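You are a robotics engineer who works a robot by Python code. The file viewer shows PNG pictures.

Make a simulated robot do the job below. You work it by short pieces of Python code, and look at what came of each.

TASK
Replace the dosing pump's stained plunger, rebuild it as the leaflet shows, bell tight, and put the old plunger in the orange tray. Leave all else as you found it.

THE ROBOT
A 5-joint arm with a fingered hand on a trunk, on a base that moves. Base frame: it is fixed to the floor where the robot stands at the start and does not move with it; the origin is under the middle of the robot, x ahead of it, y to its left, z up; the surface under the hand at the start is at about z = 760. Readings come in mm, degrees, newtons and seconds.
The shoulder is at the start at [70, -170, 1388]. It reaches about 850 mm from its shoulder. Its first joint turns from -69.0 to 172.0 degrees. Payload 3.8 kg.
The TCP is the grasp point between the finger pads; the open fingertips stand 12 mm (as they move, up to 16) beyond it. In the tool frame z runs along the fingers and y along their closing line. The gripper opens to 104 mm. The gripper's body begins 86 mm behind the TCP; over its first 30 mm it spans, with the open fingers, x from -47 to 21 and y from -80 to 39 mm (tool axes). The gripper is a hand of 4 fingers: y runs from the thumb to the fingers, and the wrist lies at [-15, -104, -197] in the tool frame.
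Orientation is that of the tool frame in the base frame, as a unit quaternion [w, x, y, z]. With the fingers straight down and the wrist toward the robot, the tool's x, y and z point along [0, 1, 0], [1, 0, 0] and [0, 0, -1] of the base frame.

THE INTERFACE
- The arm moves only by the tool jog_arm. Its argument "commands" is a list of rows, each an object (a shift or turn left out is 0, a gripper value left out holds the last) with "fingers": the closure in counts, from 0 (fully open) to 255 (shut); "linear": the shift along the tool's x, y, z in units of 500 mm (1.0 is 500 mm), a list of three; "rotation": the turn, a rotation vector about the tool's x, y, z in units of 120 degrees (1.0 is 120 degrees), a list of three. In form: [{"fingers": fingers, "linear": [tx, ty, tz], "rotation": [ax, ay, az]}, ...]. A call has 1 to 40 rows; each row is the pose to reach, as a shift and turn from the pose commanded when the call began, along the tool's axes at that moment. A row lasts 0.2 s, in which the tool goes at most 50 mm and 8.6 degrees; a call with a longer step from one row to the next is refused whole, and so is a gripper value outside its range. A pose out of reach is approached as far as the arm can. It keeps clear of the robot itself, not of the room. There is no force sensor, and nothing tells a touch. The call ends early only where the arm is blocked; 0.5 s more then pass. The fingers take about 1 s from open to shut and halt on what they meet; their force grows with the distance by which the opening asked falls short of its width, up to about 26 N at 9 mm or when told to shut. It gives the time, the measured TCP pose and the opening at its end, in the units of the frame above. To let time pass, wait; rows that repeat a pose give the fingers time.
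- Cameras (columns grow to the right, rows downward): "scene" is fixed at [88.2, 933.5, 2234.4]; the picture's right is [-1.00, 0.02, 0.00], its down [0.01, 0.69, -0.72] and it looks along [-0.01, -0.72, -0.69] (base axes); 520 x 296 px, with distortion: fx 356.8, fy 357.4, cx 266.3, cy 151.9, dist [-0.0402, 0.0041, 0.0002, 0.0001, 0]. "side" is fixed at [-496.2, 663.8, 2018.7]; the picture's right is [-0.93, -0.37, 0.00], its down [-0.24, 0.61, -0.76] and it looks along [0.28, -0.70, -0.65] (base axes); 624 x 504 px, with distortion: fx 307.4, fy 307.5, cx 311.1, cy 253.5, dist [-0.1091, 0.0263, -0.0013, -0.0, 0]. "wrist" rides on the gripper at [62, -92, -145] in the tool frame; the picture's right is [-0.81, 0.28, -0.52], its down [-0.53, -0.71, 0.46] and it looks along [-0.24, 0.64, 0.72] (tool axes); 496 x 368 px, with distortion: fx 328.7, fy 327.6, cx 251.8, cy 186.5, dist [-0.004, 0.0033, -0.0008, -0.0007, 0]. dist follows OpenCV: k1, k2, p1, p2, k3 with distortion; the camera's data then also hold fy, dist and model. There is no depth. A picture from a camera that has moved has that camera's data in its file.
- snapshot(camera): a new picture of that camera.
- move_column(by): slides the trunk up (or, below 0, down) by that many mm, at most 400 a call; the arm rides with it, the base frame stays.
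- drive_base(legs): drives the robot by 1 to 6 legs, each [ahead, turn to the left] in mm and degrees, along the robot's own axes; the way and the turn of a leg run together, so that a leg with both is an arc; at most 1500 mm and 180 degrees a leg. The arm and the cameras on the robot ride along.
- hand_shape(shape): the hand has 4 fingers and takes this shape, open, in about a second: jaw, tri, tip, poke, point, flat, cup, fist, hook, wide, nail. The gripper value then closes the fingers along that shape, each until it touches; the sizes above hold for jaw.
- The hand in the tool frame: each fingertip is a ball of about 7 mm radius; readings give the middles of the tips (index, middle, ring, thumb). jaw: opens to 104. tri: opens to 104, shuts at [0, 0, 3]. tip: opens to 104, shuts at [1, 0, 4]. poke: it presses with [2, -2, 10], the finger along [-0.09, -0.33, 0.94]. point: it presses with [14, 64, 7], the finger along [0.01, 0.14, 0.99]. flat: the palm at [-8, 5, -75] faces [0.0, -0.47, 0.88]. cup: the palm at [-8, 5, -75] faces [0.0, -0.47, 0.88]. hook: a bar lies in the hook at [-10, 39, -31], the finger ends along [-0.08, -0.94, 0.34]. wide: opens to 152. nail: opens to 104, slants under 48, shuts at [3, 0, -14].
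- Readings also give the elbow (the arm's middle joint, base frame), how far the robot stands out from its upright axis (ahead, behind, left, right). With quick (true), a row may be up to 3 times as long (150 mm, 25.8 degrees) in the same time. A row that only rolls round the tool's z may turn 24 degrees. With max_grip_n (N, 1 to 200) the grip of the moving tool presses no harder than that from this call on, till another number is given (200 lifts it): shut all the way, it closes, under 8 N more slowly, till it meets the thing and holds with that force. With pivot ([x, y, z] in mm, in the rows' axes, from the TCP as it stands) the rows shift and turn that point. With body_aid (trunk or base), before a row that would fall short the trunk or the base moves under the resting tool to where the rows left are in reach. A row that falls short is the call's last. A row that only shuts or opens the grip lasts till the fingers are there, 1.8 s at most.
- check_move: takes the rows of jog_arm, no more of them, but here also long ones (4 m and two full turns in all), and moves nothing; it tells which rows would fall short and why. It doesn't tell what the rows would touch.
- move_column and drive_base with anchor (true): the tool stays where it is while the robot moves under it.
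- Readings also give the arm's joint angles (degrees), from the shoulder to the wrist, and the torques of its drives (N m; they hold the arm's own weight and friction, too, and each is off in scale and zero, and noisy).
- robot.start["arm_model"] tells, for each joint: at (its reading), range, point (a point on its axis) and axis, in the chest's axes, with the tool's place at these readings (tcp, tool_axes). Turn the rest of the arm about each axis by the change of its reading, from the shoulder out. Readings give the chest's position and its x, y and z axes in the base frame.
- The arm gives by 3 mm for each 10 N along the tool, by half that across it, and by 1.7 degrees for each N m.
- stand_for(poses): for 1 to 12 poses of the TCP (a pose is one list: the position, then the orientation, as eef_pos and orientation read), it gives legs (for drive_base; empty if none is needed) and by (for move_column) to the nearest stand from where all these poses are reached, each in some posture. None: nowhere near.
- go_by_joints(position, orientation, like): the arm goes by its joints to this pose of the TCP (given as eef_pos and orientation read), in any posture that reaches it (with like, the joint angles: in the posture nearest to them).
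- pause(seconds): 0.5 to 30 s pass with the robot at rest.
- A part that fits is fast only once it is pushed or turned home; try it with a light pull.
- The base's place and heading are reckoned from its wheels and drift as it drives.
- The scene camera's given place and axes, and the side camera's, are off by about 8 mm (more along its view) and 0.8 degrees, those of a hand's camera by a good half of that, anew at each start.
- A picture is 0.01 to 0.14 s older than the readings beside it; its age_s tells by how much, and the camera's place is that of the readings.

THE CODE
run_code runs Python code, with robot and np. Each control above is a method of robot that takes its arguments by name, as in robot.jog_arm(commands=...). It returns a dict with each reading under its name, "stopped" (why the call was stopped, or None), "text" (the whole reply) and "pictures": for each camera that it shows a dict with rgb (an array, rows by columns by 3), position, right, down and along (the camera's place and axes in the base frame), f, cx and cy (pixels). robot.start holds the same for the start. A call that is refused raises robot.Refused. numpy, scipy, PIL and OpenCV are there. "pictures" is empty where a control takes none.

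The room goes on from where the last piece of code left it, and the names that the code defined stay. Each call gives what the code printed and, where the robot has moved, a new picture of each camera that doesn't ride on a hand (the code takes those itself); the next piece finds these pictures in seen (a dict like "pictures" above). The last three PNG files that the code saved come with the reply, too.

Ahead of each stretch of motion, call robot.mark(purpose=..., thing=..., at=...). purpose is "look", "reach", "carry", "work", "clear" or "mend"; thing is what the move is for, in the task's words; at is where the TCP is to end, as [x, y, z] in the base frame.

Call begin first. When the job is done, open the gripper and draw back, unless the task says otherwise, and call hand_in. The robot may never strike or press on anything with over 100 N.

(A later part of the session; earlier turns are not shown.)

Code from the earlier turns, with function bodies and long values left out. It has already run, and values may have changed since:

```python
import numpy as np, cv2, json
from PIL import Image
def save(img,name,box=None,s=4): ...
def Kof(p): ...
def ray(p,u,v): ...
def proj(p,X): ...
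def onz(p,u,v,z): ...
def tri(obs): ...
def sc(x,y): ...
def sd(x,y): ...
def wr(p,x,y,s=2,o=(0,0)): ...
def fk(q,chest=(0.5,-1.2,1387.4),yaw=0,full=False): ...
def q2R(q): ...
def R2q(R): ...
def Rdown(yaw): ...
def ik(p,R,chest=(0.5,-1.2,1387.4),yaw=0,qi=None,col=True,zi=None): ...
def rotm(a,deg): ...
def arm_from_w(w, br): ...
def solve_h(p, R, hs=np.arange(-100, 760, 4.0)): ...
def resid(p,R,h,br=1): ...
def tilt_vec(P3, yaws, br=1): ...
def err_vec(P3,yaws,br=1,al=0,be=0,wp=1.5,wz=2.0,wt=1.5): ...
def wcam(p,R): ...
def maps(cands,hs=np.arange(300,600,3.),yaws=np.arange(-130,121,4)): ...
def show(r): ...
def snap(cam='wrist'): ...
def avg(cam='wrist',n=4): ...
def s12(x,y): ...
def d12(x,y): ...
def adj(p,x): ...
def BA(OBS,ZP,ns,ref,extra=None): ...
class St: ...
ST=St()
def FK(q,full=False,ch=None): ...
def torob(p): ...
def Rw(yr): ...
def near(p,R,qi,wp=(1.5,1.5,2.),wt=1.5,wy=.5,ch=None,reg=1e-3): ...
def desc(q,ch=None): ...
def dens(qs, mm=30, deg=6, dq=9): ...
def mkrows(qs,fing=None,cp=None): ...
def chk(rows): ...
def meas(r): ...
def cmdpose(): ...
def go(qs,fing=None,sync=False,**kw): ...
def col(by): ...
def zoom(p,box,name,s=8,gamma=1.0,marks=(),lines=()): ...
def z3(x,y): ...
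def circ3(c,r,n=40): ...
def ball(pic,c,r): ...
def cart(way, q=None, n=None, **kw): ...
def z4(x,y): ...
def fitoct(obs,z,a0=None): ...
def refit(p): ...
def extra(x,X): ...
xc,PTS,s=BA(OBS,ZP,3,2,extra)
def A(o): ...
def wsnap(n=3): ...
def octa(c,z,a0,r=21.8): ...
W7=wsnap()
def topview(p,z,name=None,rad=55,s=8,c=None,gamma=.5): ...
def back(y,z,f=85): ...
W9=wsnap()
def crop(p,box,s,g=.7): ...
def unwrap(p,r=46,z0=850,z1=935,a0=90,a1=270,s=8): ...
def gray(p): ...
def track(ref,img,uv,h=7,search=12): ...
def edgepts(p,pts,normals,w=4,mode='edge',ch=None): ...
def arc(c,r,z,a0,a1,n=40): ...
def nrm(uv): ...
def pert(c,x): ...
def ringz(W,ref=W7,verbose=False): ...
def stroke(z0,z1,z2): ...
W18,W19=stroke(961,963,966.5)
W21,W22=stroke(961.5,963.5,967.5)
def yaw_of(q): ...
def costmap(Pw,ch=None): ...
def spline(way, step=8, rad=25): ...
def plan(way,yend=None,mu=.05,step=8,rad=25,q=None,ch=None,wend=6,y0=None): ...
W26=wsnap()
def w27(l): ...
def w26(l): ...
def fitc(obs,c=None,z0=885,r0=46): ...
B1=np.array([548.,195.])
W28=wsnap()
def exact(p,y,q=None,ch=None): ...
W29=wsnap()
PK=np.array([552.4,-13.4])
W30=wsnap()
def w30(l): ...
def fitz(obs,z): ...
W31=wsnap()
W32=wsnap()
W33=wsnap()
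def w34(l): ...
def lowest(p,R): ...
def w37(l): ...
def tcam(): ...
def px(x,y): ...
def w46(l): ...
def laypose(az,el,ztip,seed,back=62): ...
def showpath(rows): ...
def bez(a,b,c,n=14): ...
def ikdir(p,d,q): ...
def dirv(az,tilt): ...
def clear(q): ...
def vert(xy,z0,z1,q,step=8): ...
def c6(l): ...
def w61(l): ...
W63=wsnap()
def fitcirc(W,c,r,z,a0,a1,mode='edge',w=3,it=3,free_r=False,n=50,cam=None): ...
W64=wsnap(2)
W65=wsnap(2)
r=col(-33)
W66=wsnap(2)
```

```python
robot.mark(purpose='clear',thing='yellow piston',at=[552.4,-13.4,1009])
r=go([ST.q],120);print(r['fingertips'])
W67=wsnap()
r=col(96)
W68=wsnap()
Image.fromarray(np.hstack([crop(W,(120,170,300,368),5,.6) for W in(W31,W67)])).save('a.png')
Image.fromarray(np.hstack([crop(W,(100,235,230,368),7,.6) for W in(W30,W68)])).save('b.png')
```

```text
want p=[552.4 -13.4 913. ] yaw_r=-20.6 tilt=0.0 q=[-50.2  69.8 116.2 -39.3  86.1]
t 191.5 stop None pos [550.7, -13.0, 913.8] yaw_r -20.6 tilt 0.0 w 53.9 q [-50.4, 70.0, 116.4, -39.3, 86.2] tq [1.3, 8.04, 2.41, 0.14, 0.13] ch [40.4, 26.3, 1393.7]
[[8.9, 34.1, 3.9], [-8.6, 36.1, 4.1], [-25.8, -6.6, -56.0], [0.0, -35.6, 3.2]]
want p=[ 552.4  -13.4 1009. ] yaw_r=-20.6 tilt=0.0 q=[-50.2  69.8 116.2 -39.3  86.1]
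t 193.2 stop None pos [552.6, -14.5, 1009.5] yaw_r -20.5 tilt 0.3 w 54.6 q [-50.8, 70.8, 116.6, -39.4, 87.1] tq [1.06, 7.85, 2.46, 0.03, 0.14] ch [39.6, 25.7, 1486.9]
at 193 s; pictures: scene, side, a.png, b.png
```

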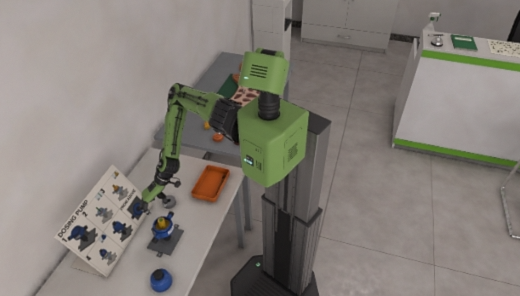

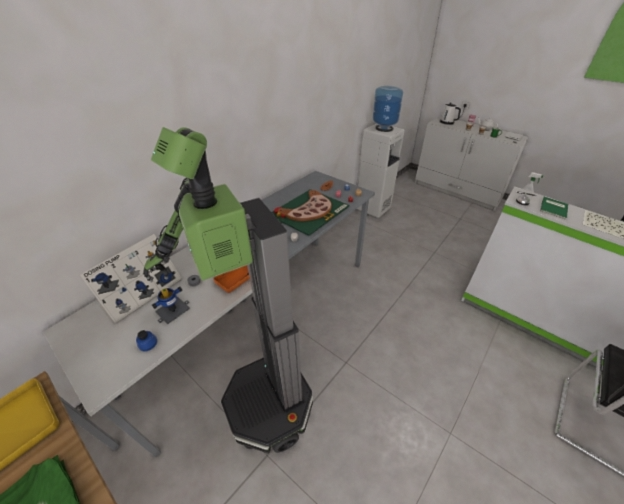

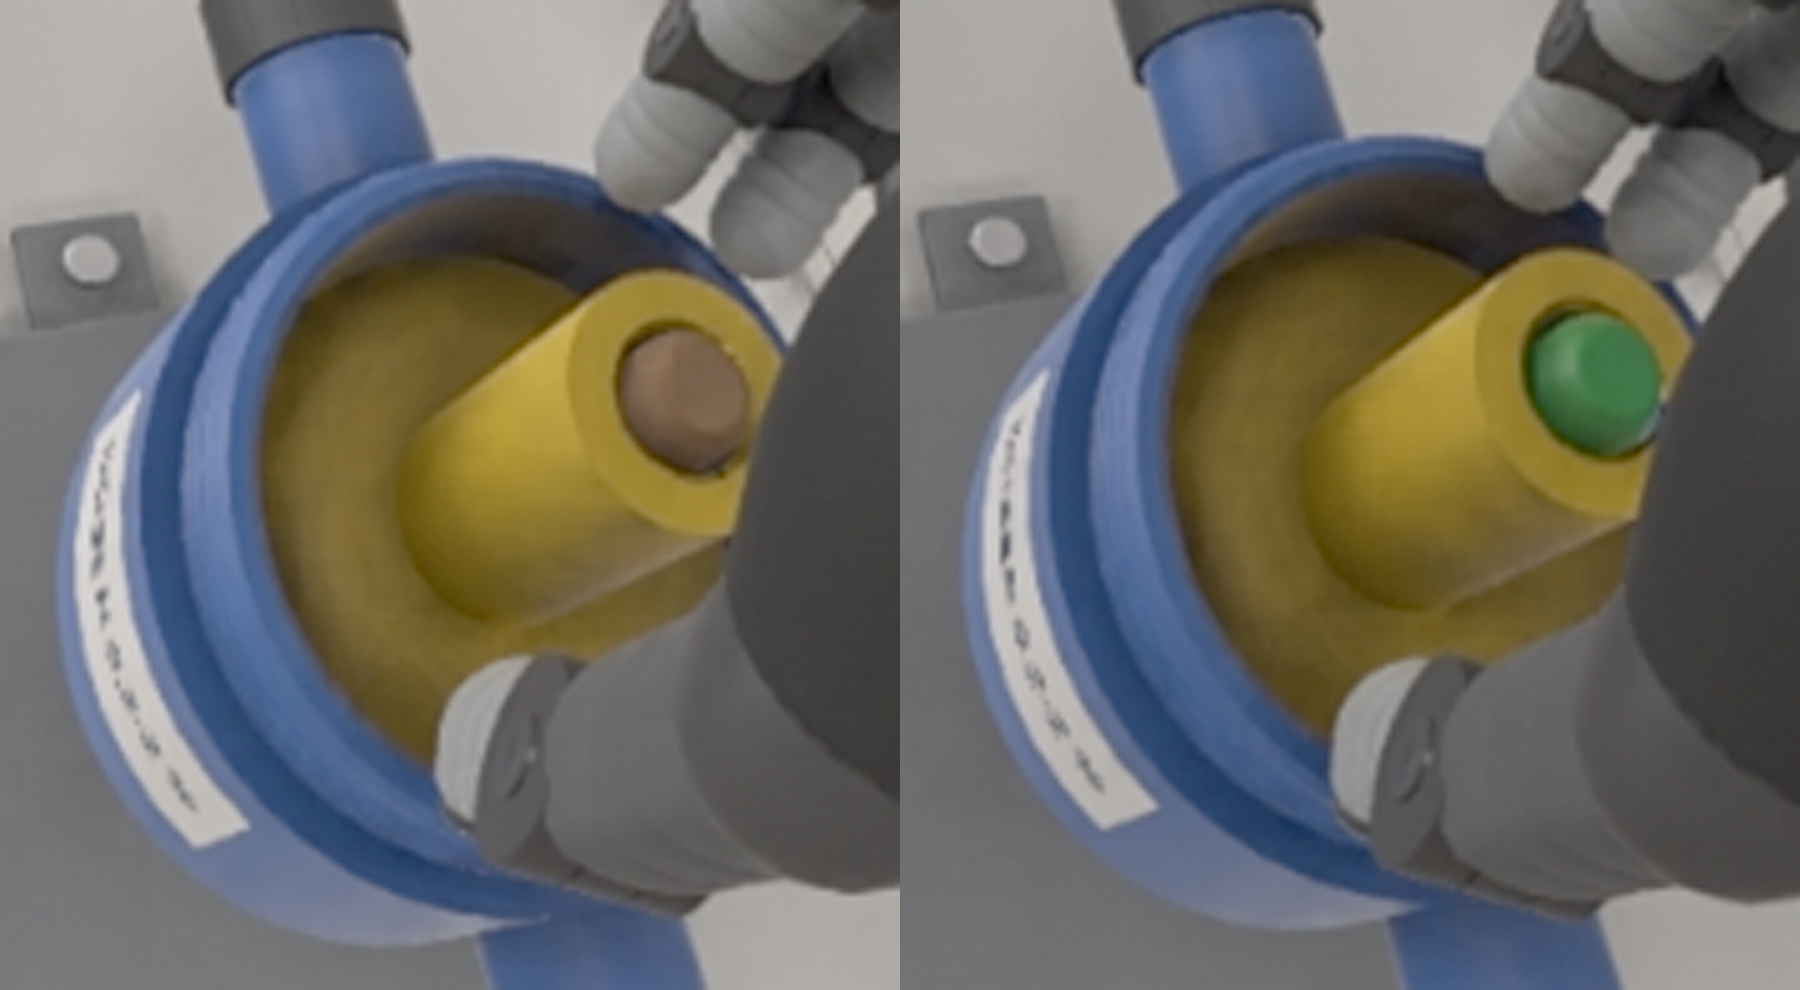

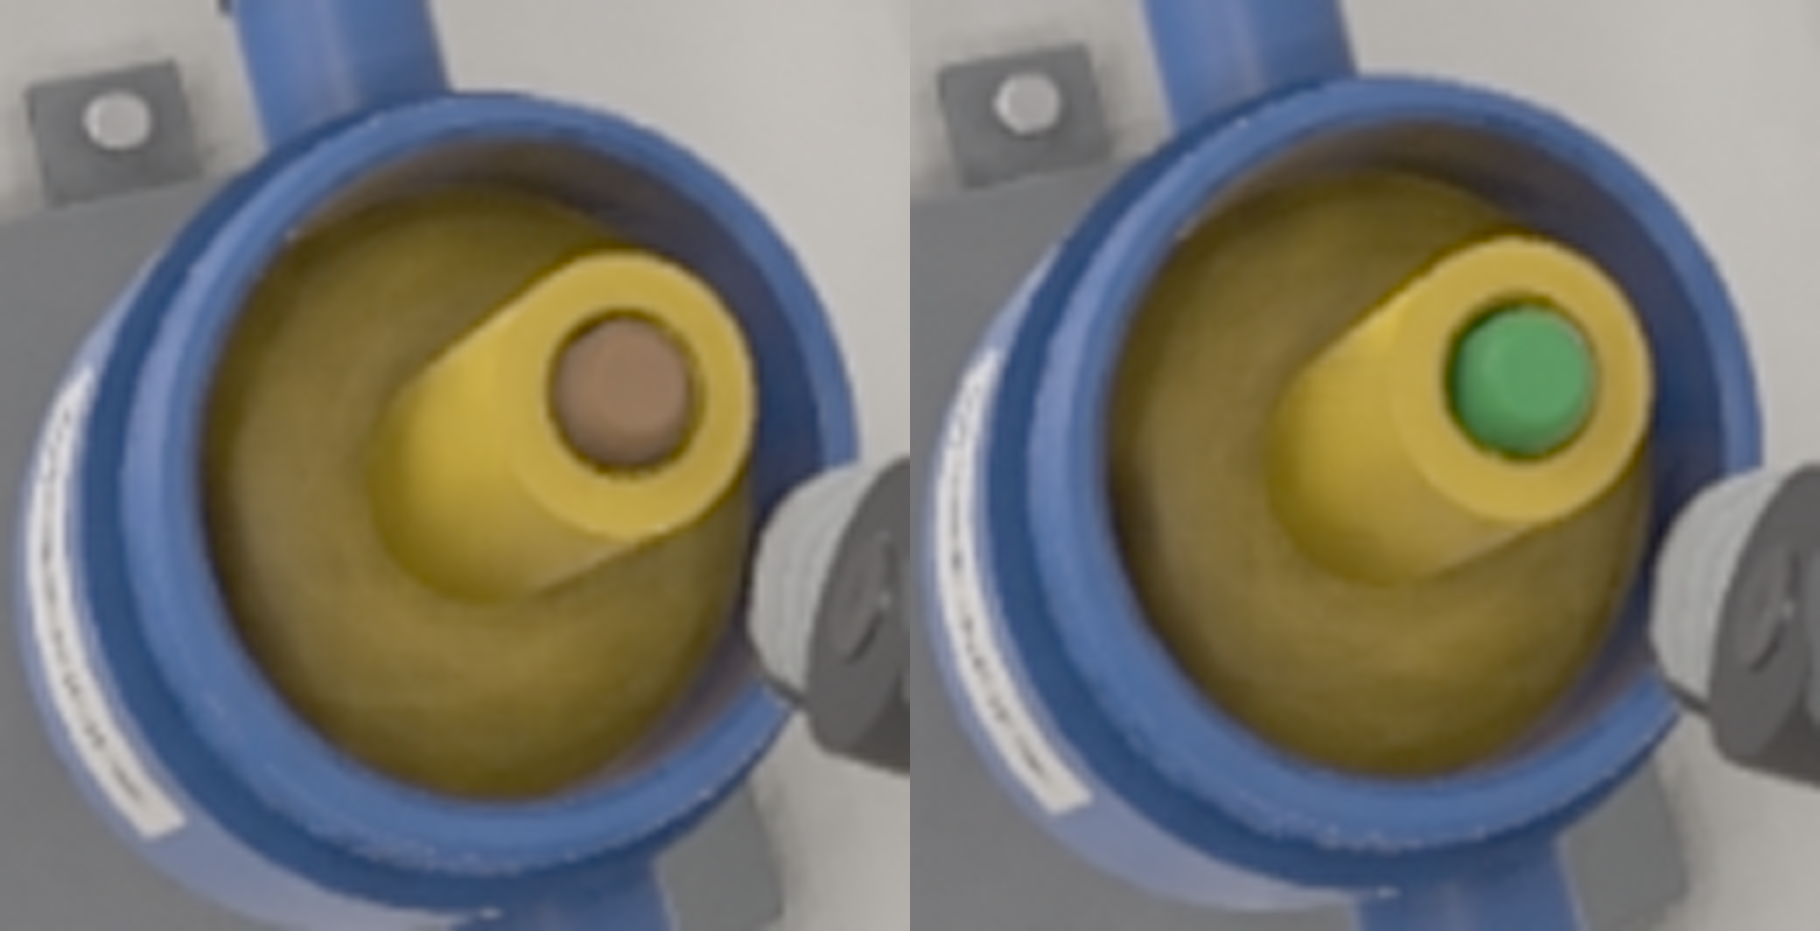

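```python
robot.mark(purpose='reach',thing='bell',at=[548,195,828])
pth=plan([np.r_[PK+[0,60],1009],np.r_[B1,985],np.r_[B1,868]],rad=70,mu=.3)
rows=dens(pth,mm=36)
for q in rows:print(desc(q))
r=go(rows,np.linspace(115,88,len(rows)),max_grip_n=200);print(r['fingertips'])
W69=wsnap()
zoom(W69,(160,222,260,317),'a.png',10,.45)
zoom(W29,(185,195,285,300),'b.png',10,.45)
```

```text
p=[ 552.5   -6.9 1009.1] yaw_r=-23.6 tilt=1.4 q=[-47.4  65.5 117.  -42.6  83.8]
p=[ 552.7    5.  1009. ] yaw_r=-29.3 tilt=2.9 q=[-41.9  57.7 118.5 -50.1  79.1]
p=[ 552.4   18.4 1008.9] yaw_r=-35.1 tilt=3.2 q=[-35.8  50.2 119.5 -58.7  74.4]
p=[ 552.3   39.2 1007.8] yaw_r=-40.6 tilt=2.1 q=[-28.4  42.2 119.3 -67.6  68.9]
p=[ 551.5   73.7 1004. ] yaw_r=-41.4 tilt=0.2 q=[-20.9  34.5 117.3 -72.3  60.9]
p=[550.7 104.5 999.6] yaw_r=-36.5 tilt=0.1 q=[-16.6  29.6 115.  -71.2  52. ]
p=[549.7 136.3 993.9] yaw_r=-31.1 tilt=0.1 q=[-12.5  24.9 112.1 -69.5  43.2]
p=[548.8 168.2 980.9] yaw_r=-25.6 tilt=0.0 q=[ -8.7  20.2 107.4 -66.2  34.5]
p=[548.2 190.  953.6] yaw_r=-21.2 tilt=0.1 q=[ -6.2  16.6 100.3 -60.2  28. ]
p=[548.  195.  918.7] yaw_r=-19.5 tilt=0.2 q=[ -5.   14.8  92.4 -53.   25.5]
p=[548.  195.  883.3] yaw_r=-18.0 tilt=0.1 q=[ -3.8  13.6  84.  -45.4  23.2]
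p=[548. 195. 868.] yaw_r=-18.0 tilt=0.4 q=[ -3.   13.1  80.  -42.2  22.9]
want p=[548. 195. 868.] yaw_r=-18.0 tilt=0.4 q=[ -3.   13.1  80.  -42.2  22.9]
t 195.9 stop None pos [548.8, 193.2, 868.3] yaw_r -18.1 tilt 0.6 w 66.2 q [-3.1, 13.3, 80.4, -42.9, 23.0] tq [6.77, 3.38, 5.34, 0.75, 0.15] ch [39.2, 26.1, 1487.0]
[[7.8, 39.6, 4.6], [-8.2, 41.5, 3.6], [-24.6, -7.0, -55.0], [0.1, -41.9, 3.2]]
at 196 s; pictures: scene, side, a.png, b.png
```

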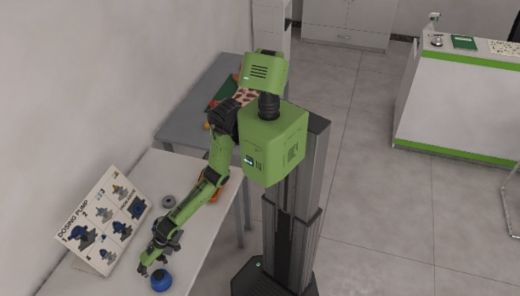

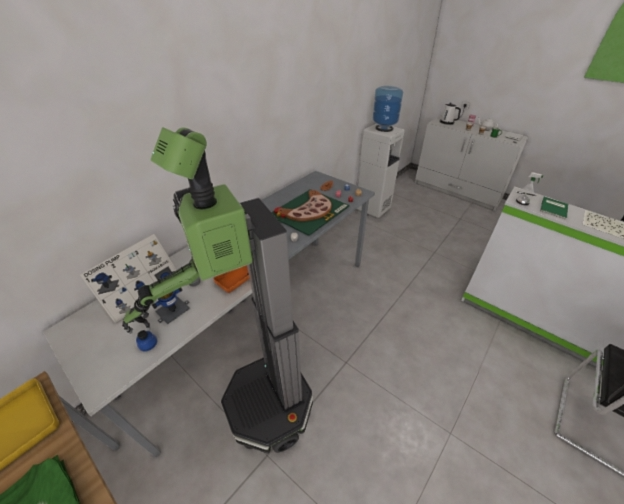

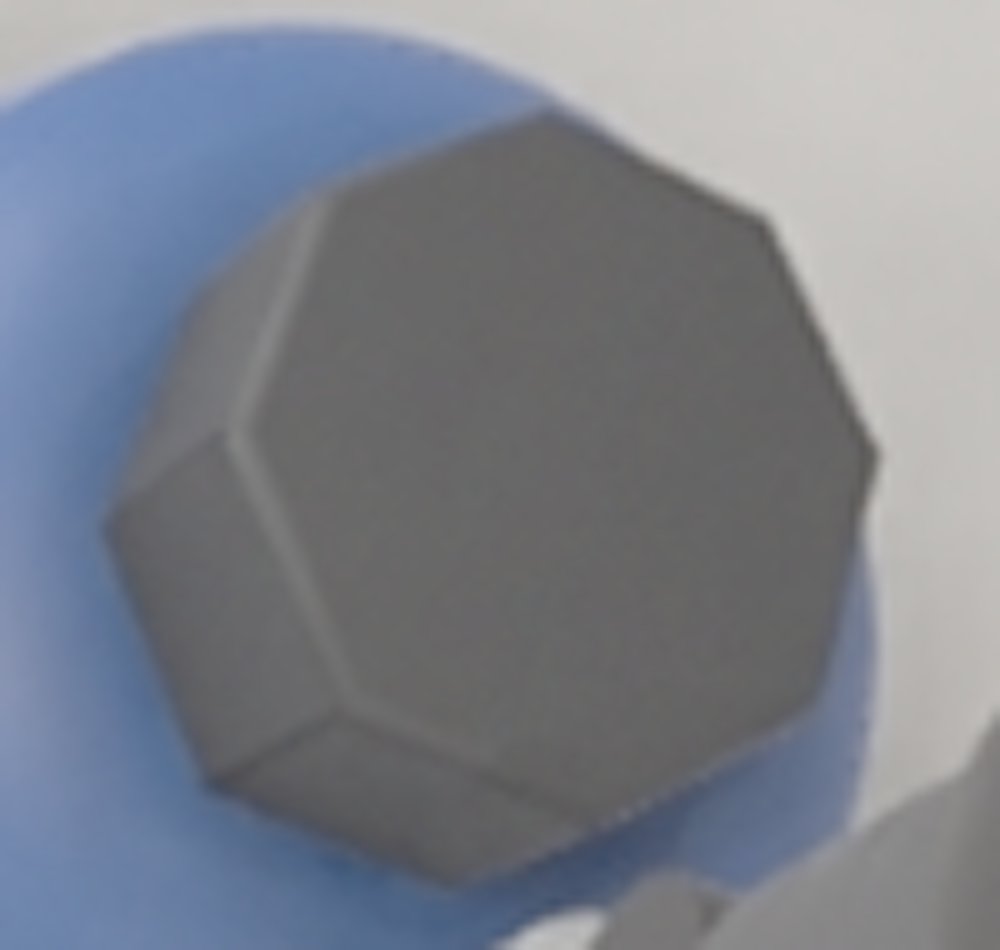

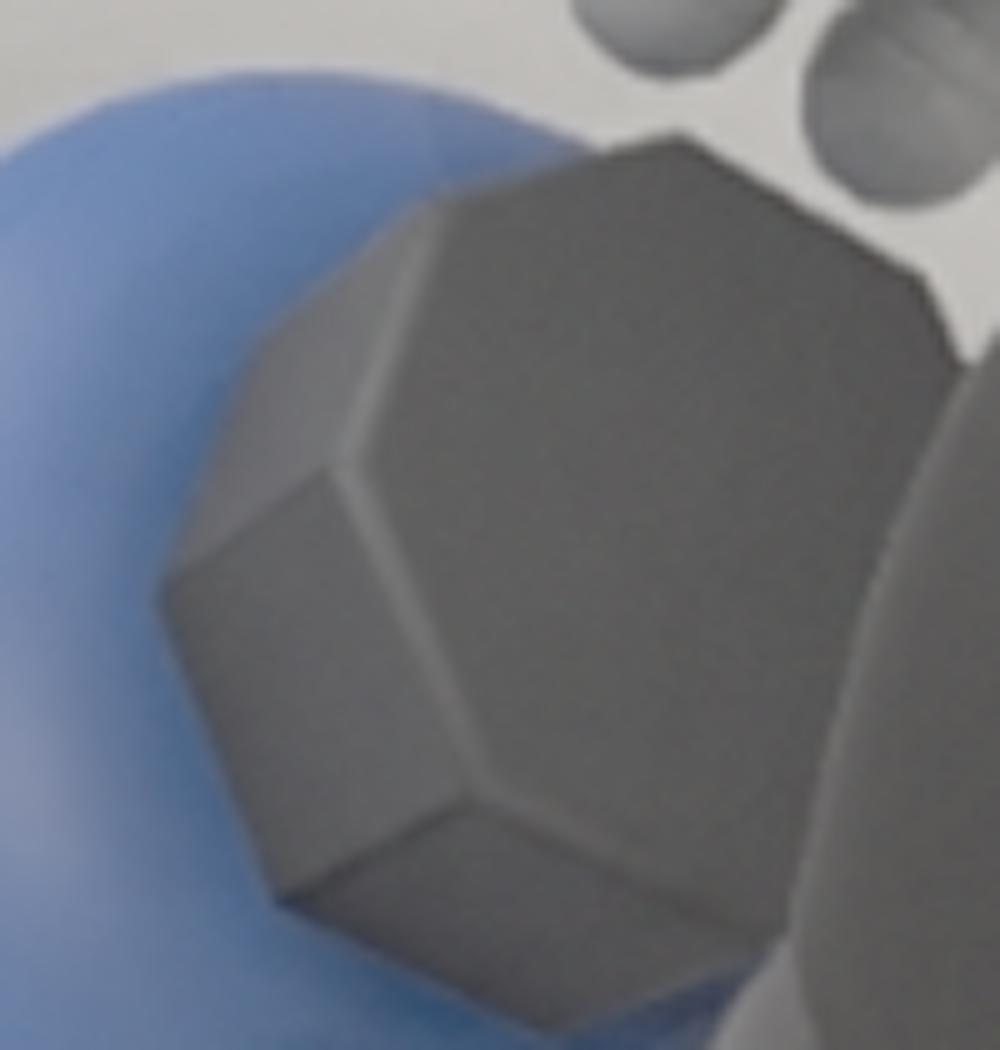

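```python
ob=[A(wr(W69,x,y,10,(160,222))) for x,y in[(551,106),(325,192),(235,435),(350,705),(600,822),(815,712),(880,455),(768,215)]]
X=np.array([onz(*o,835) for o in ob]);print(X.mean(0),np.linalg.norm(X-X.mean(0),axis=1).mean(),np.degrees(np.arctan2(*(X-X.mean(0))[:,1::-1].T))%45)
GB=np.array([548.,195.])
rows=dens(vert(GB,868,828,ST.q),mm=18)
r=go(rows,88)
r=go([ST.q],255);print(r['fingertips'])
W70=wsnap()
robot.mark(purpose='carry',thing='bell',at=[552.6,-13.4,1006])
PK=np.array([552.5,-13.3])
p1=plan([np.r_[GB,900],np.r_[GB+[0,-30],1036],np.r_[PK,1036]],rad=70,yend=-36,mu=.3)
p2=cart([(np.r_[PK,1022],-28),(np.r_[PK,1010],-12),(np.r_[PK,1003],21)],q=p1[-1],wp=(.7,.7,1.))
rows=dens(p1+p2[1:],mm=32,deg=7)
for q in rows:print(desc(q),np.linalg.norm(FK(q)[0][:2]-PK).round())
Image.fromarray(np.hstack([crop(W,(100,170,290,368),5,.6) for W in(W28,W70)])).save('a.png')
```

```text
[547.1 196.6 835. ] 21.51829556527688 [13.8 14.7 13.9 14.1 14.  12.4 14.2 14.9]
want p=[548. 195. 828.] yaw_r=-16.1 tilt=0.0 q=[ -0.1  11.8  68.2 -32.9  19.9]
t 197.0 stop None pos [547.9, 195.2, 827.9] yaw_r -16.4 tilt 0.3 w 66.2 q [-0.3, 11.9, 68.8, -33.4, 20.2] tq [7.4, 3.16, 5.39, 0.66, 0.08] ch [40.6, 26.6, 1486.6]
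want p=[548. 195. 828.] yaw_r=-16.1 tilt=0.0 q=[ -0.1  11.8  68.2 -32.9  19.9]
t 199.1 stop None pos [548.1, 195.0, 828.2] yaw_r -16.4 tilt 0.4 w 32.1 q [-0.3, 11.9, 68.9, -33.5, 20.2] tq [7.2, 2.96, 5.21, 0.5, 0.12] ch [40.7, 26.6, 1486.6]
[[8.5, 24.0, 3.5], [-10.1, 23.1, 3.8], [-24.5, -6.9, -61.2], [-0.2, -26.0, 2.5]]
p=[548.  195.  843.8] yaw_r=-16.1 tilt=0.3 q=[ -1.4  12.3  73.2 -36.4  20.3] 208.0
p=[548.  194.6 875.3] yaw_r=-18.0 tilt=0.3 q=[ -3.4  13.4  82.  -43.7  23.1] 208.0
p=[548.  191.4 907.1] yaw_r=-19.3 tilt=0.2 q=[ -5.2  14.8  90.1 -50.5  25.2] 205.0
p=[548.  186.  938.6] yaw_r=-21.3 tilt=0.2 q=[ -6.5  16.4  97.6 -57.2  28.2] 199.0
p=[548.  179.4 969.8] yaw_r=-23.4 tilt=0.0 q=[ -7.5  18.4 104.4 -63.7  31.2] 193.0
p=[548.2 167.8 999.4] yaw_r=-27.3 tilt=0.2 q=[ -8.4  20.9 110.8 -70.6  36.4] 181.0
p=[ 548.6  146.1 1022.3] yaw_r=-31.8 tilt=0.1 q=[-10.5  24.8 116.4 -76.   43. ] 159.0
p=[ 549.2  119.8 1033.2] yaw_r=-38.4 tilt=0.2 q=[-13.1  28.9 119.9 -80.   51.9] 133.0
p=[ 549.9   90.1 1036. ] yaw_r=-44.2 tilt=0.1 q=[-16.9  33.4 122.  -81.8  60.8] 103.0
p=[ 550.6   61.4 1036. ] yaw_r=-49.7 tilt=0.5 q=[-20.8  37.7 123.2 -82.8  69.6] 75.0
p=[ 551.5   30.2 1035.9] yaw_r=-48.5 tilt=2.6 q=[-28.6  45.2 124.6 -77.4  77.4] 44.0
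p=[ 551.9   10.9 1035.9] yaw_r=-43.4 tilt=3.6 q=[-36.9  54.1 125.  -68.6  84.7] 24.0
p=[ 552.7   -1.7 1036.1] yaw_r=-39.4 tilt=3.2 q=[-43.8  63.1 124.4 -61.2  92.8] 12.0
p=[ 552.8  -11.8 1036.2] yaw_r=-36.5 tilt=1.5 q=[-50.   72.1 123.6 -55.9 101.2] 1.0
p=[ 552.5  -13.3 1026.1] yaw_r=-30.4 tilt=0.3 q=[-51.   72.6 121.  -49.5  96.8] 0.0
p=[ 552.5  -13.3 1018.5] yaw_r=-23.4 tilt=0.6 q=[-51.7  73.3 118.4 -42.9  91.9] 0.0
p=[ 552.5  -13.2 1013.2] yaw_r=-16.5 tilt=1.3 q=[-52.7  74.7 116.1 -36.5  87.6] 0.0
p=[ 552.6  -13.2 1009.2] yaw_r=-9.5 tilt=1.8 q=[-53.6  76.1 113.8 -30.   83.4] 0.0
p=[ 552.6  -13.1 1007.6] yaw_r=-2.6 tilt=2.3 q=[-54.8  78.3 111.6 -23.7  80. ] 0.0
p=[ 552.6  -13.1 1006.1] yaw_r=4.4 tilt=2.2 q=[-55.6  79.9 109.2 -16.8  76.1] 0.0
p=[ 552.5  -13.2 1004.8] yaw_r=11.3 tilt=1.1 q=[-55.8  80.2 106.4  -9.6  71. ] 0.0
p=[ 552.5  -13.4 1003.8] yaw_r=18.0 tilt=0.9 q=[-55.5  79.5 104.   -3.2  64.6] 0.0
p=[ 552.4  -13.5 1003.5] yaw_r=20.9 tilt=2.0 q=[-55.3  79.  103.1  -0.8  61.5] 0.0
at 199 s; pictures: scene, side, a.png
```

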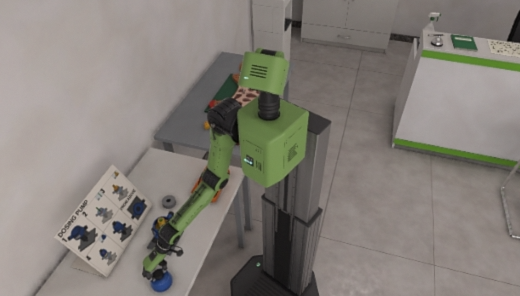

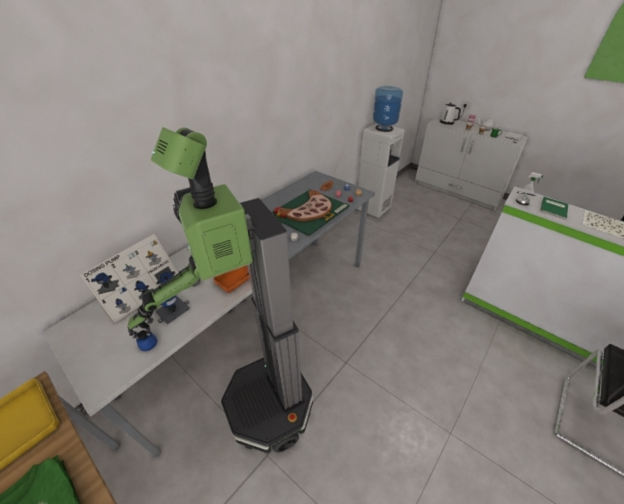

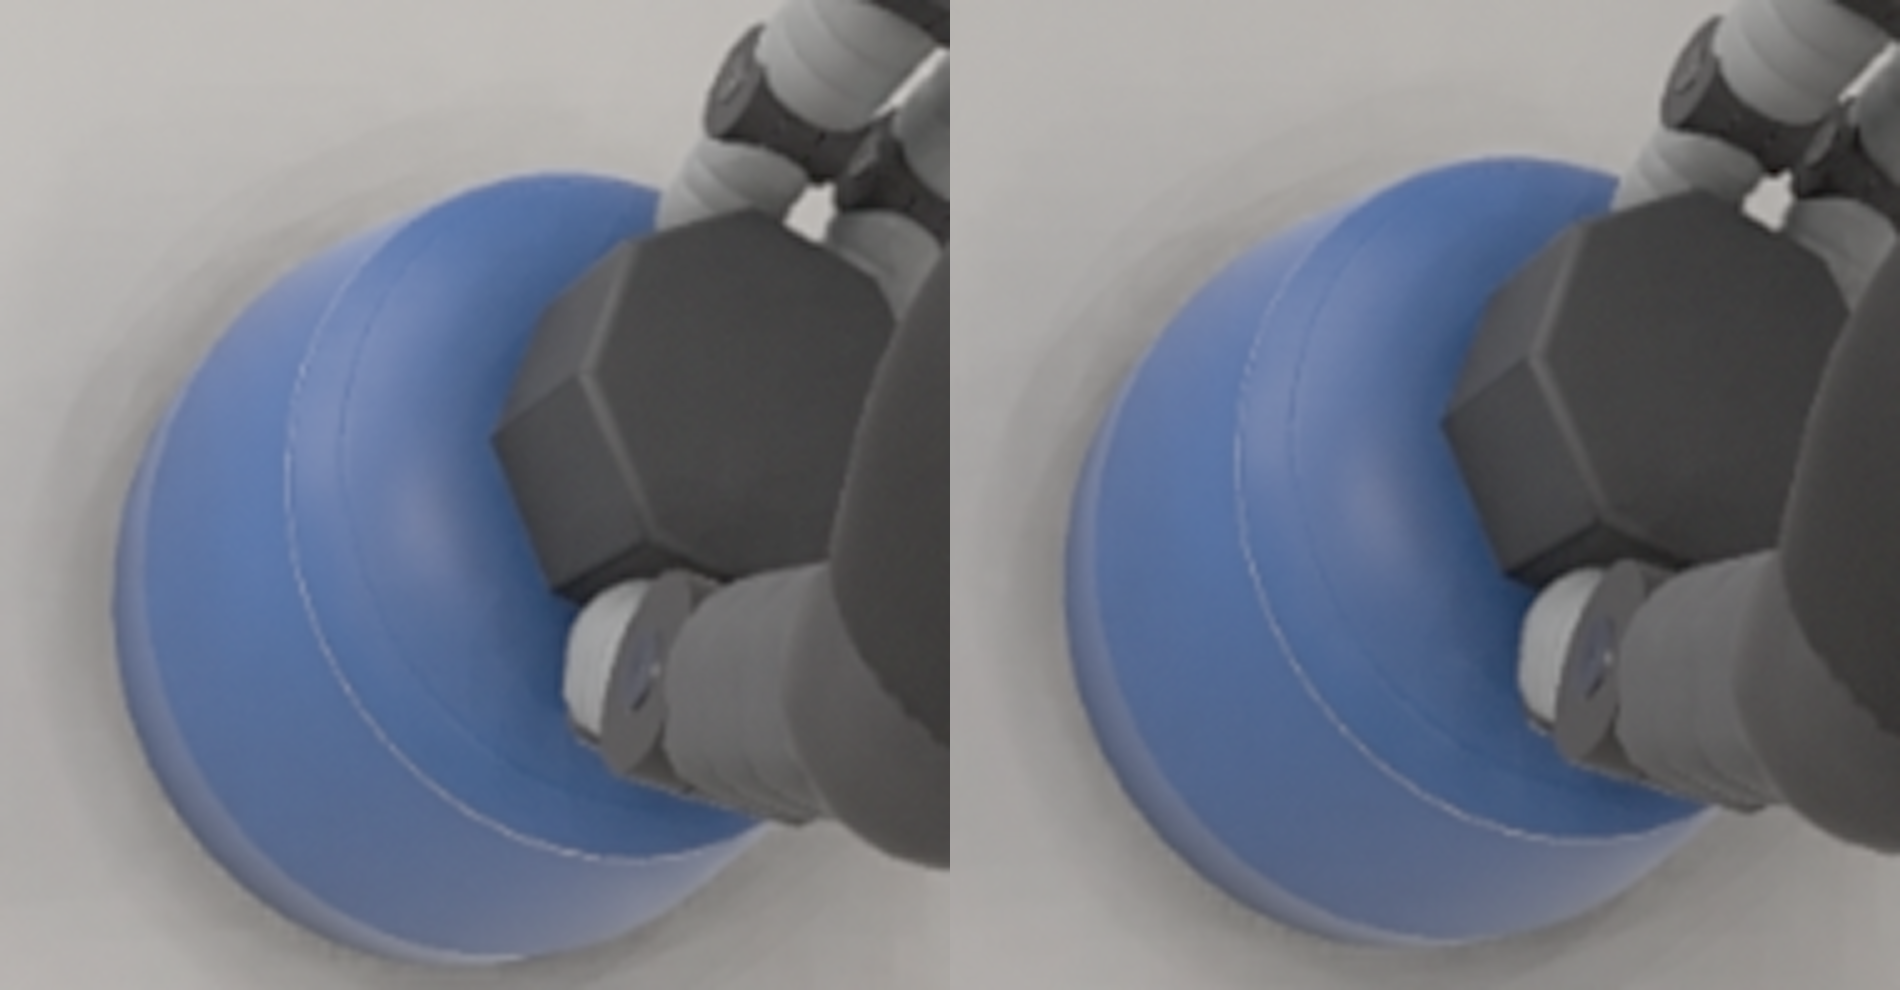

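```python
p2=cart([(np.r_[PK,1022],-28),(np.r_[PK,1011],-12),(np.r_[PK,1007],21)],q=p1[-1],wp=(.7,.7,1.))
p2[-1]=near(np.r_[PK,1007],Rw(21),p2[-1],wp=(.3,.3,3),wt=.1);print(desc(p2[-1]))
r=go(dens(p1+p2[1:],mm=32,deg=7),255,sync=True);print(r['fingertips'])
W71=wsnap()
Image.fromarray(np.hstack([crop(W,(90,190,280,368),5,.55) for W in(W26,W71)])).save('a.png')
```

```text
p=[ 552.5  -13.3 1006.9] yaw_r=21.0 tilt=0.0 q=[-56.6  82.1 103.3  -0.7  64.9]
want p=[ 552.5  -13.3 1006.9] yaw_r=21.0 tilt=0.0 q=[-56.6  82.1 103.3  -0.7  64.9]
t 204.1 stop None pos [554.7, -12.9, 1006.2] yaw_r 20.8 tilt 0.1 w 31.4 q [-56.6, 82.1, 103.2, -0.6, 65.0] tq [3.8, 7.21, 0.68, 0.38, 0.13] ch [39.9, 26.7, 1487.7]
[[9.7, 24.1, 4.0], [-8.5, 22.3, 3.6], [-25.1, -3.9, -66.0], [-0.2, -26.0, 2.5]]
at 204 s; pictures: scene, side, a.png
```

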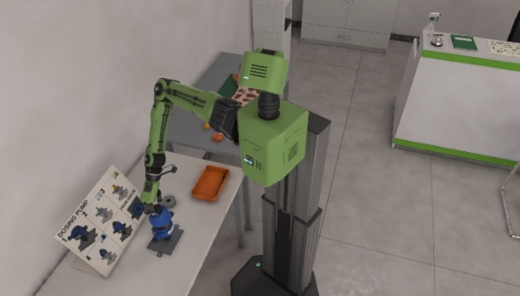

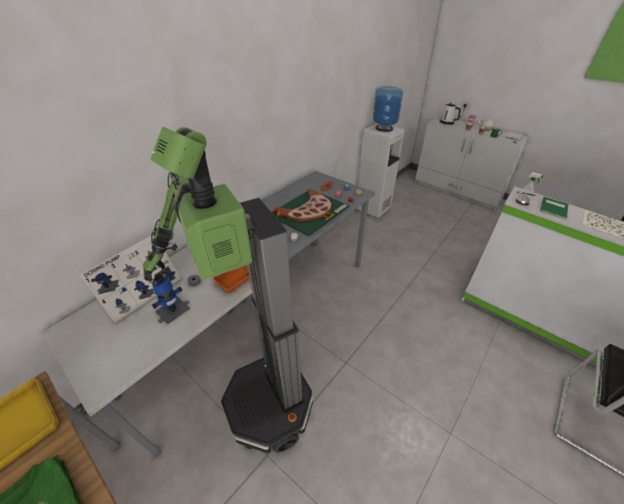

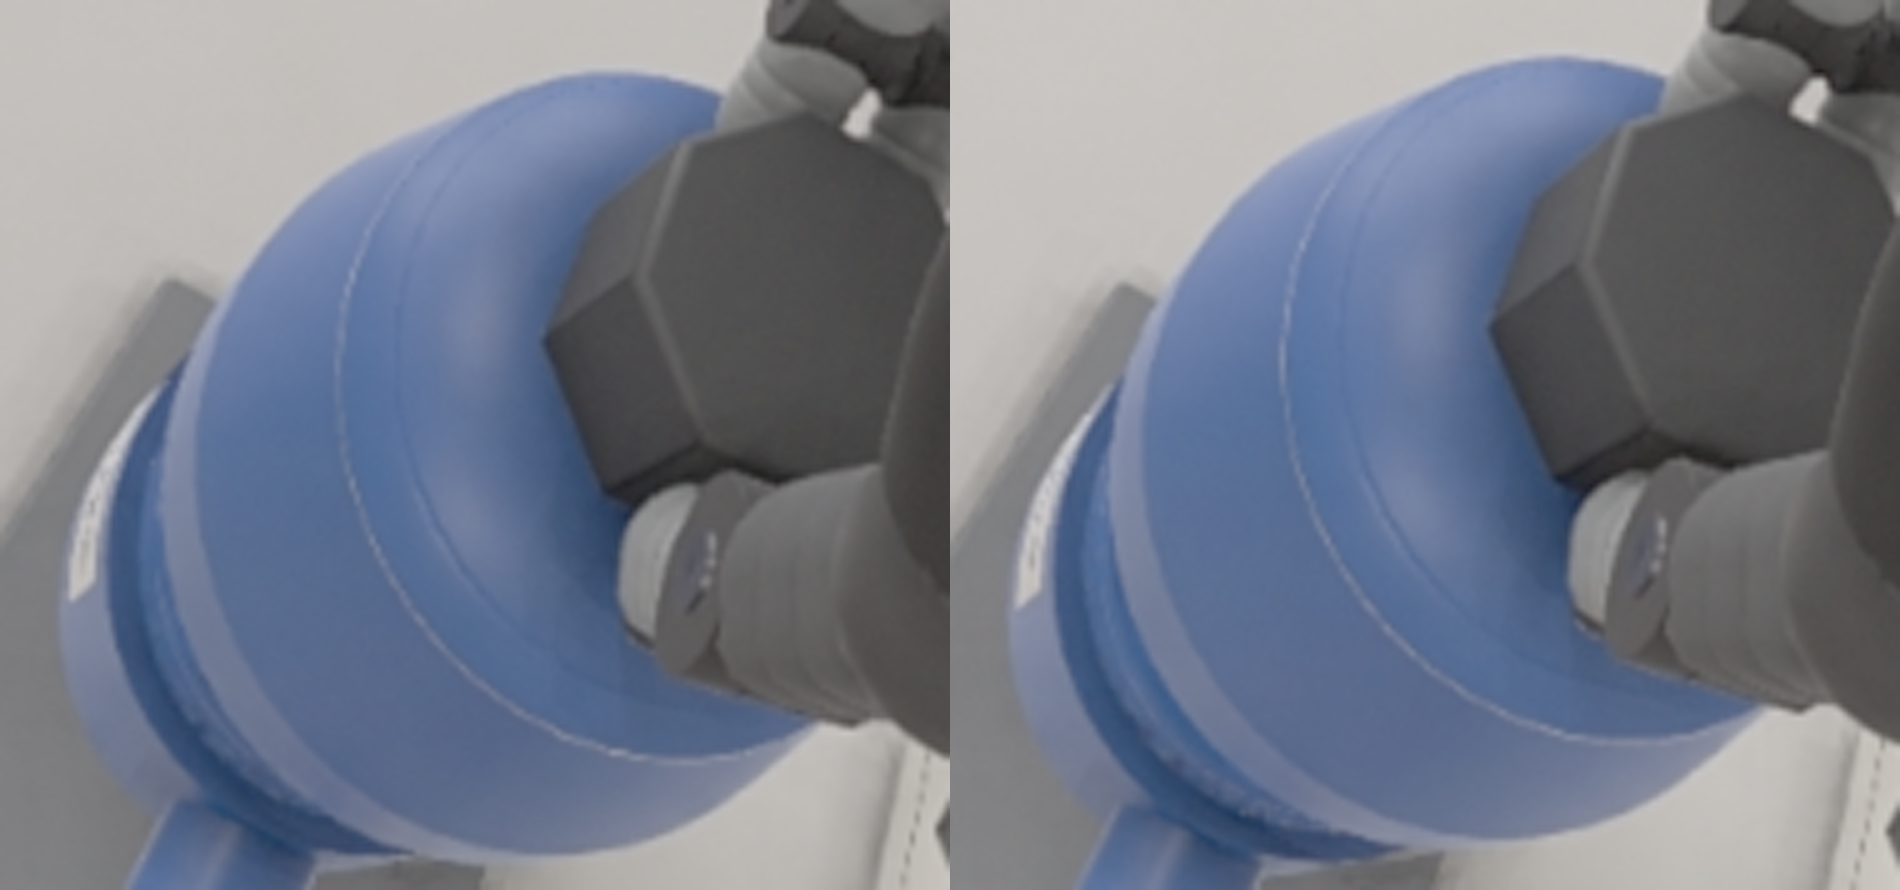

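```python
res={}
for n,W,zr in(('W26',W26,935.5),('W71',W71,938.5)):
    ca=adj(W,xc);off=np.zeros(2) if n=='W26' else np.array([-1.,2.])
    a=fitcirc(W,PK,44.6,887,195,245,w=2)
    b=fitcirc(W,PK+off,45.3,zr,170,275,w=2.5)
    s_=fitcirc(W,PK+off,40.6,zr+41,170,290,mode='line',w=4)
    print(n,W['tp'],'shoulder',a[:2],'skirt',b[:2],'seam',s_[:2]);res[n]=np.vstack([a[2],b[2],s_[2]])
for n,W in(('W7',W7),('W9',W9),('W19',W19)):
    z={'W7':930.7,'W9':931.8,'W19':935.3}[n]
    print(n,fitcirc(W,PK,40.6,z,170,290,mode='line',w=4)[:2])
zoom(W71,(90,190,280,368),'a.png',6,.55,marks=res['W71'][::2])
o26=[track(W26,W71,uv,5) for uv in((124.5,246),(104.5,307),(126,351))];print([(o[0]-uv).round(2).tolist() for o,uv in zip(o26,((124.5,246),(104.5,307),(126,351)))])
```

```text
W26 [ 552.4  -14.6 1005. ] shoulder (array([551.8, -12.5,  44.6]), 0.01) skirt (array([553.5, -13.3,  45.3]), 0.37) seam (array([552.5, -13.4,  40.6]), 0.06)
W71 [ 553.5  -13.2 1006.7] shoulder (array([552.1, -12. ,  44.6]), 0.01) skirt (array([553.1, -10.6,  45.3]), 0.33) seam (array([552.3, -10.6,  40.6]), 0.06)
W7 (array([552.7, -11.5,  40.6]), 0.06)
W9 (array([552.6, -11.3,  40.6]), 0.05)
W19 (array([552.4, -12. ,  40.6]), 0.06)
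[[0.25, 0.88], [-0.5, 1.25], [-0.88, 1.25]]
at 204 s; pictures: a.png
```

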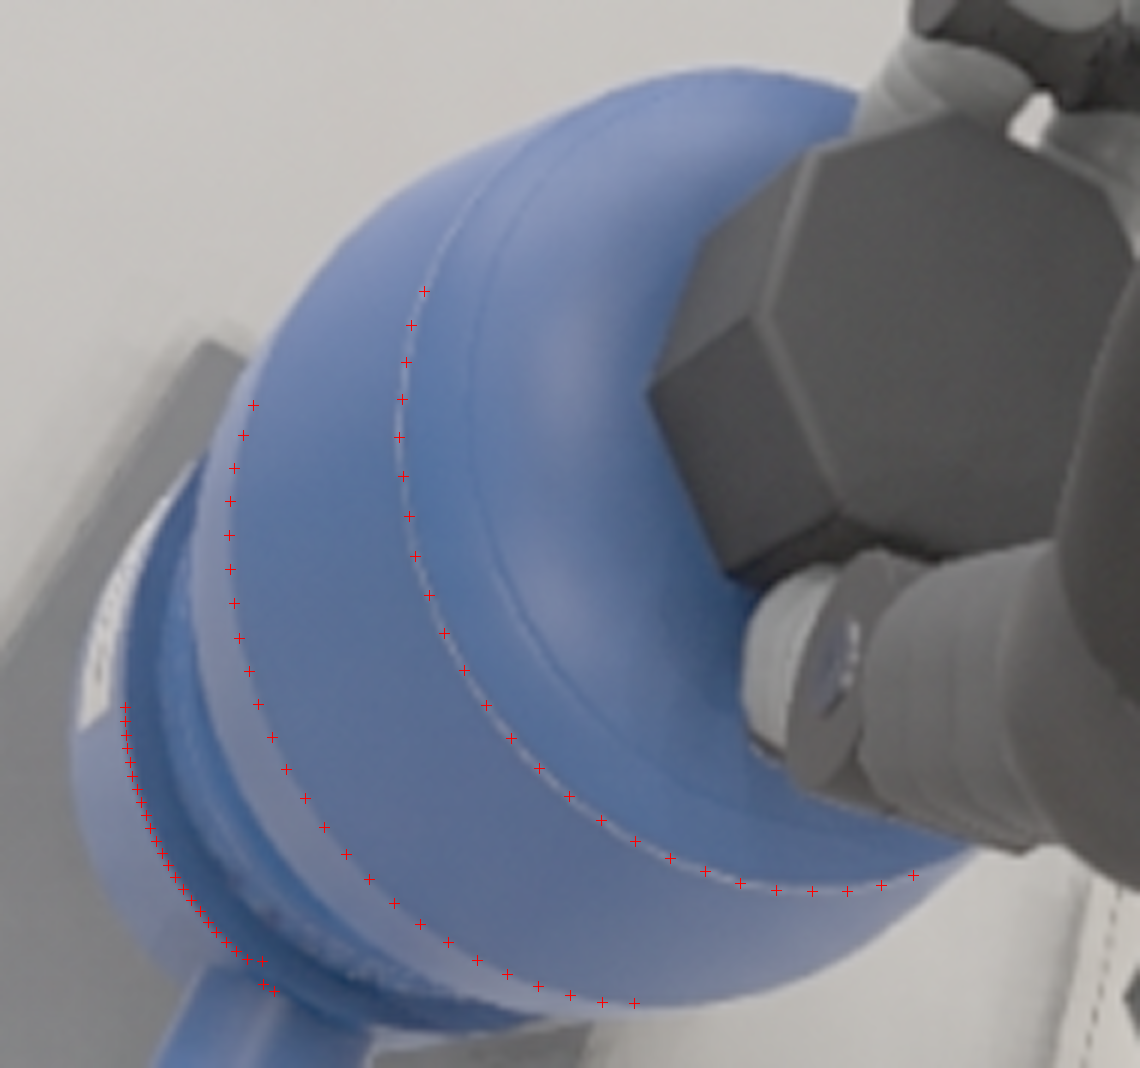

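```python
robot.mark(purpose='work',thing='bell (set on the thread)',at=[552.5,-13.3,962])
r=col(-40);print(r['fingertips'])
W72=wsnap();print(ringz(W72))
Image.fromarray(np.hstack([crop(W,(90,190,280,368),5,.55) for W in(W22,W72)])).save('a.png')
```

```text
want p=[552.5 -13.3 966.9] yaw_r=21.0 tilt=0.0 q=[-56.6  82.1 103.3  -0.7  64.9]
t 205.0 stop None pos [555.3, -13.4, 965.5] yaw_r 20.7 tilt 0.3 w 31.4 q [-56.6, 82.2, 103.3, -0.8, 65.2] tq [3.29, 8.3, 1.31, 0.47, 0.21] ch [40.3, 26.7, 1447.4]
[[9.7, 24.1, 4.0], [-8.5, 22.3, 3.6], [-25.1, -3.9, -66.0], [0.9, -26.0, 3.6]]
(np.float64(937.45), array([-0.7, -0.7, -0.5,  0. , -0. , -0.1]), np.float64(1.7), 0.5)
at 205 s; pictures: scene, side, a.png
```

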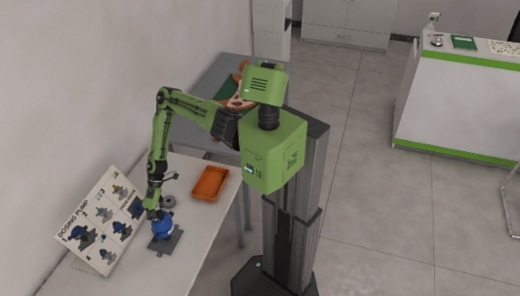

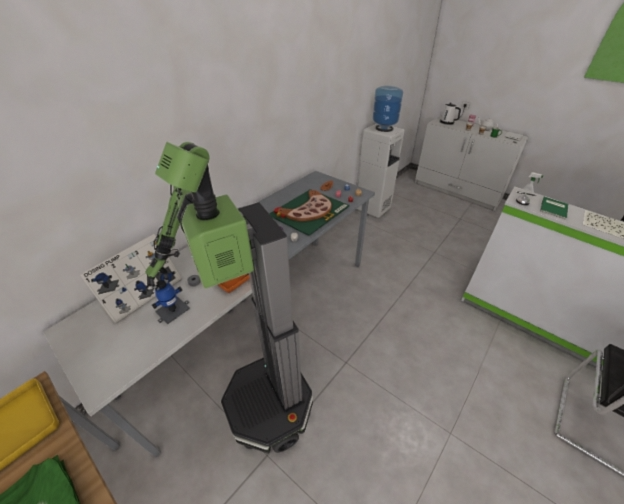

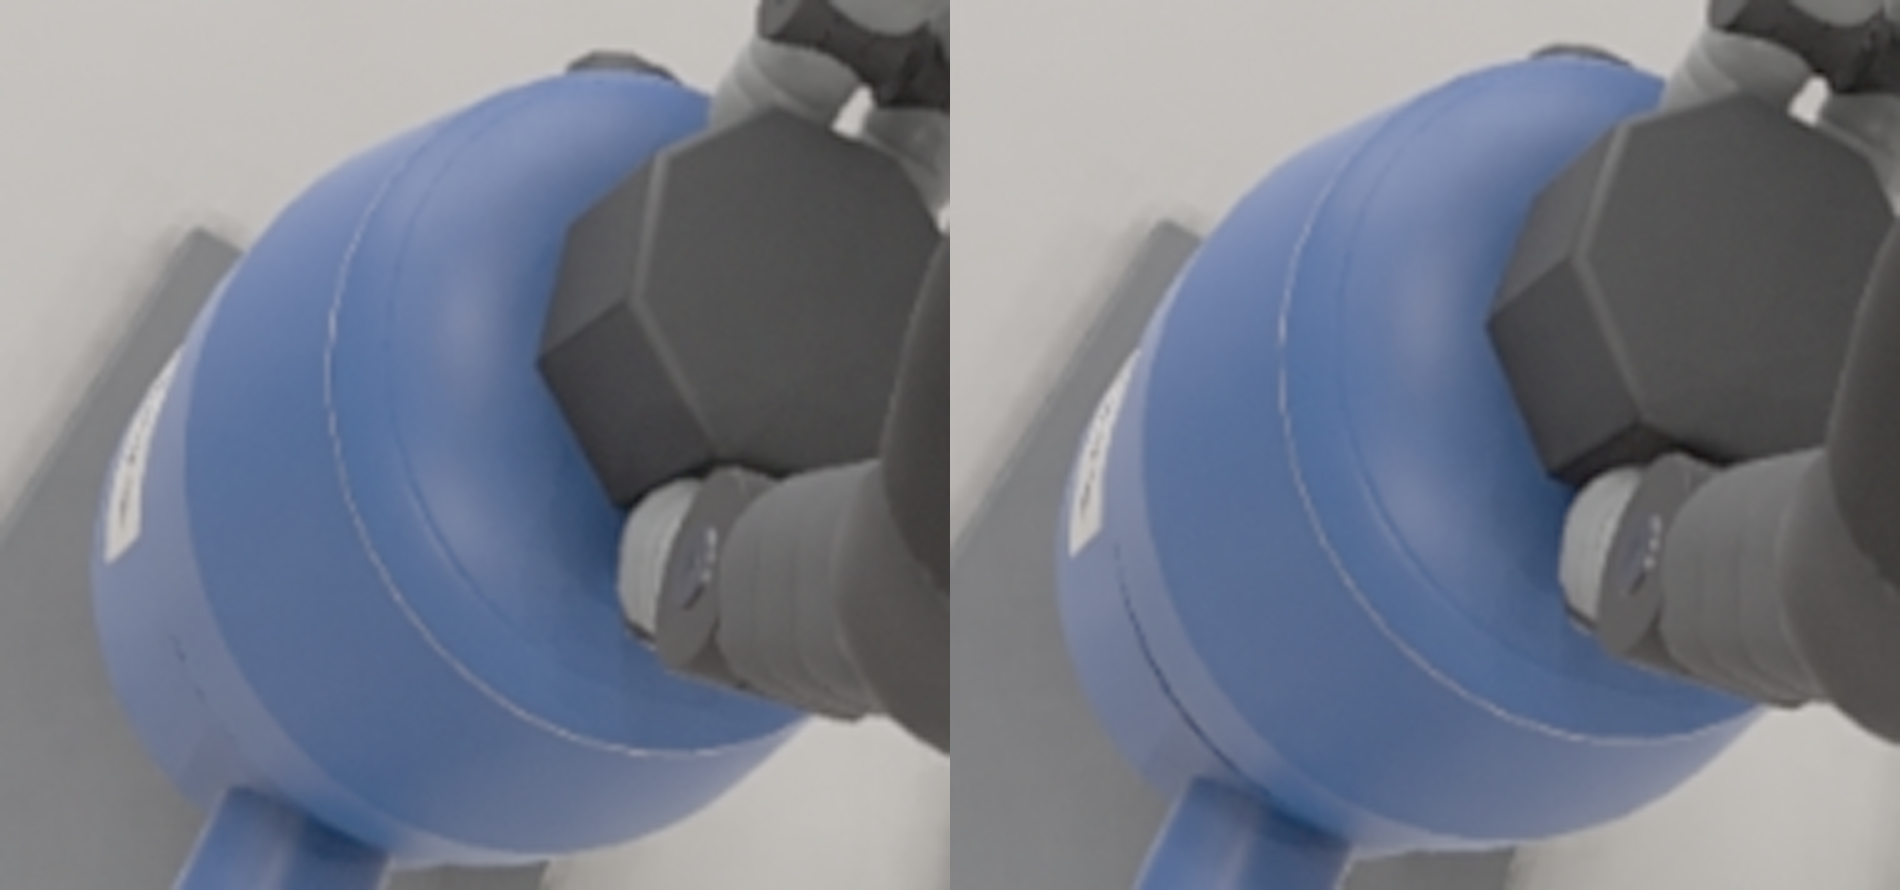

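```python
import inspect
print(ST.q, ST.ch, desc(ST.q))
```

```text
[-56.6  82.1   0.  103.3   0.   -0.7  64.9] [  39.8   26.6 1447.6] p=[552.5 -13.3 966.9] yaw_r=21.0 tilt=0.0 q=[-56.6  82.1 103.3  -0.7  64.9]
at 205 s; pictures: none, as the robot has not moved
```

```python
W80=wsnap();print(ringz(W80))
meas(ST.r)
zoom(W80,(0,0,496,368),'w.png',2,.6)
for z in (963,962,961,960):
    pth=cart([(np.r_[PK,z],21),(np.r_[PK,z],-113.5)])
    e=[(np.linalg.norm(FK(q)[0][:2]-PK),FK(q)[0][2]-z,np.degrees(np.arccos(-FK(q)[1][2,2]))) for q in pth[2:]]
    e=np.array(e);print(z,np.abs(e).max(0).round(2),desc(pth[-1]))
```

```text
(np.float64(937.44), array([-0.7, -0.7, -0.5, -0. , -0. , -0.1]), np.float64(1.5), 0.5)
t 205.0 stop None pos [555.3, -13.4, 965.5] yaw_r 20.7 tilt 0.3 w 31.4 q [-56.6, 82.2, 103.3, -0.8, 65.2] tq [3.29, 8.3, 1.31, 0.47, 0.21] ch [40.3, 26.7, 1447.4]
963 [0.6 1.5 1.6] p=[552.5 -13.4 963.1] yaw_r=-113.5 tilt=0.7 q=[ -11.2   32.9  109.1 -113.4  115.5]
962 [0.7 1.8 1.7] p=[552.5 -13.4 962.1] yaw_r=-113.5 tilt=0.8 q=[ -11.2   32.9  108.9 -113.2  115.5]
961 [0.8 2.1 2. ] p=[552.5 -13.4 961.1] yaw_r=-113.5 tilt=0.8 q=[ -11.2   32.8  108.7 -113.1  115.5]
960 [0.9 2.4 2.4] p=[552.5 -13.4 960.1] yaw_r=-113.5 tilt=0.9 q=[ -11.3   32.8  108.6 -112.9  115.5]
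at 205 s; pictures: w.png
```

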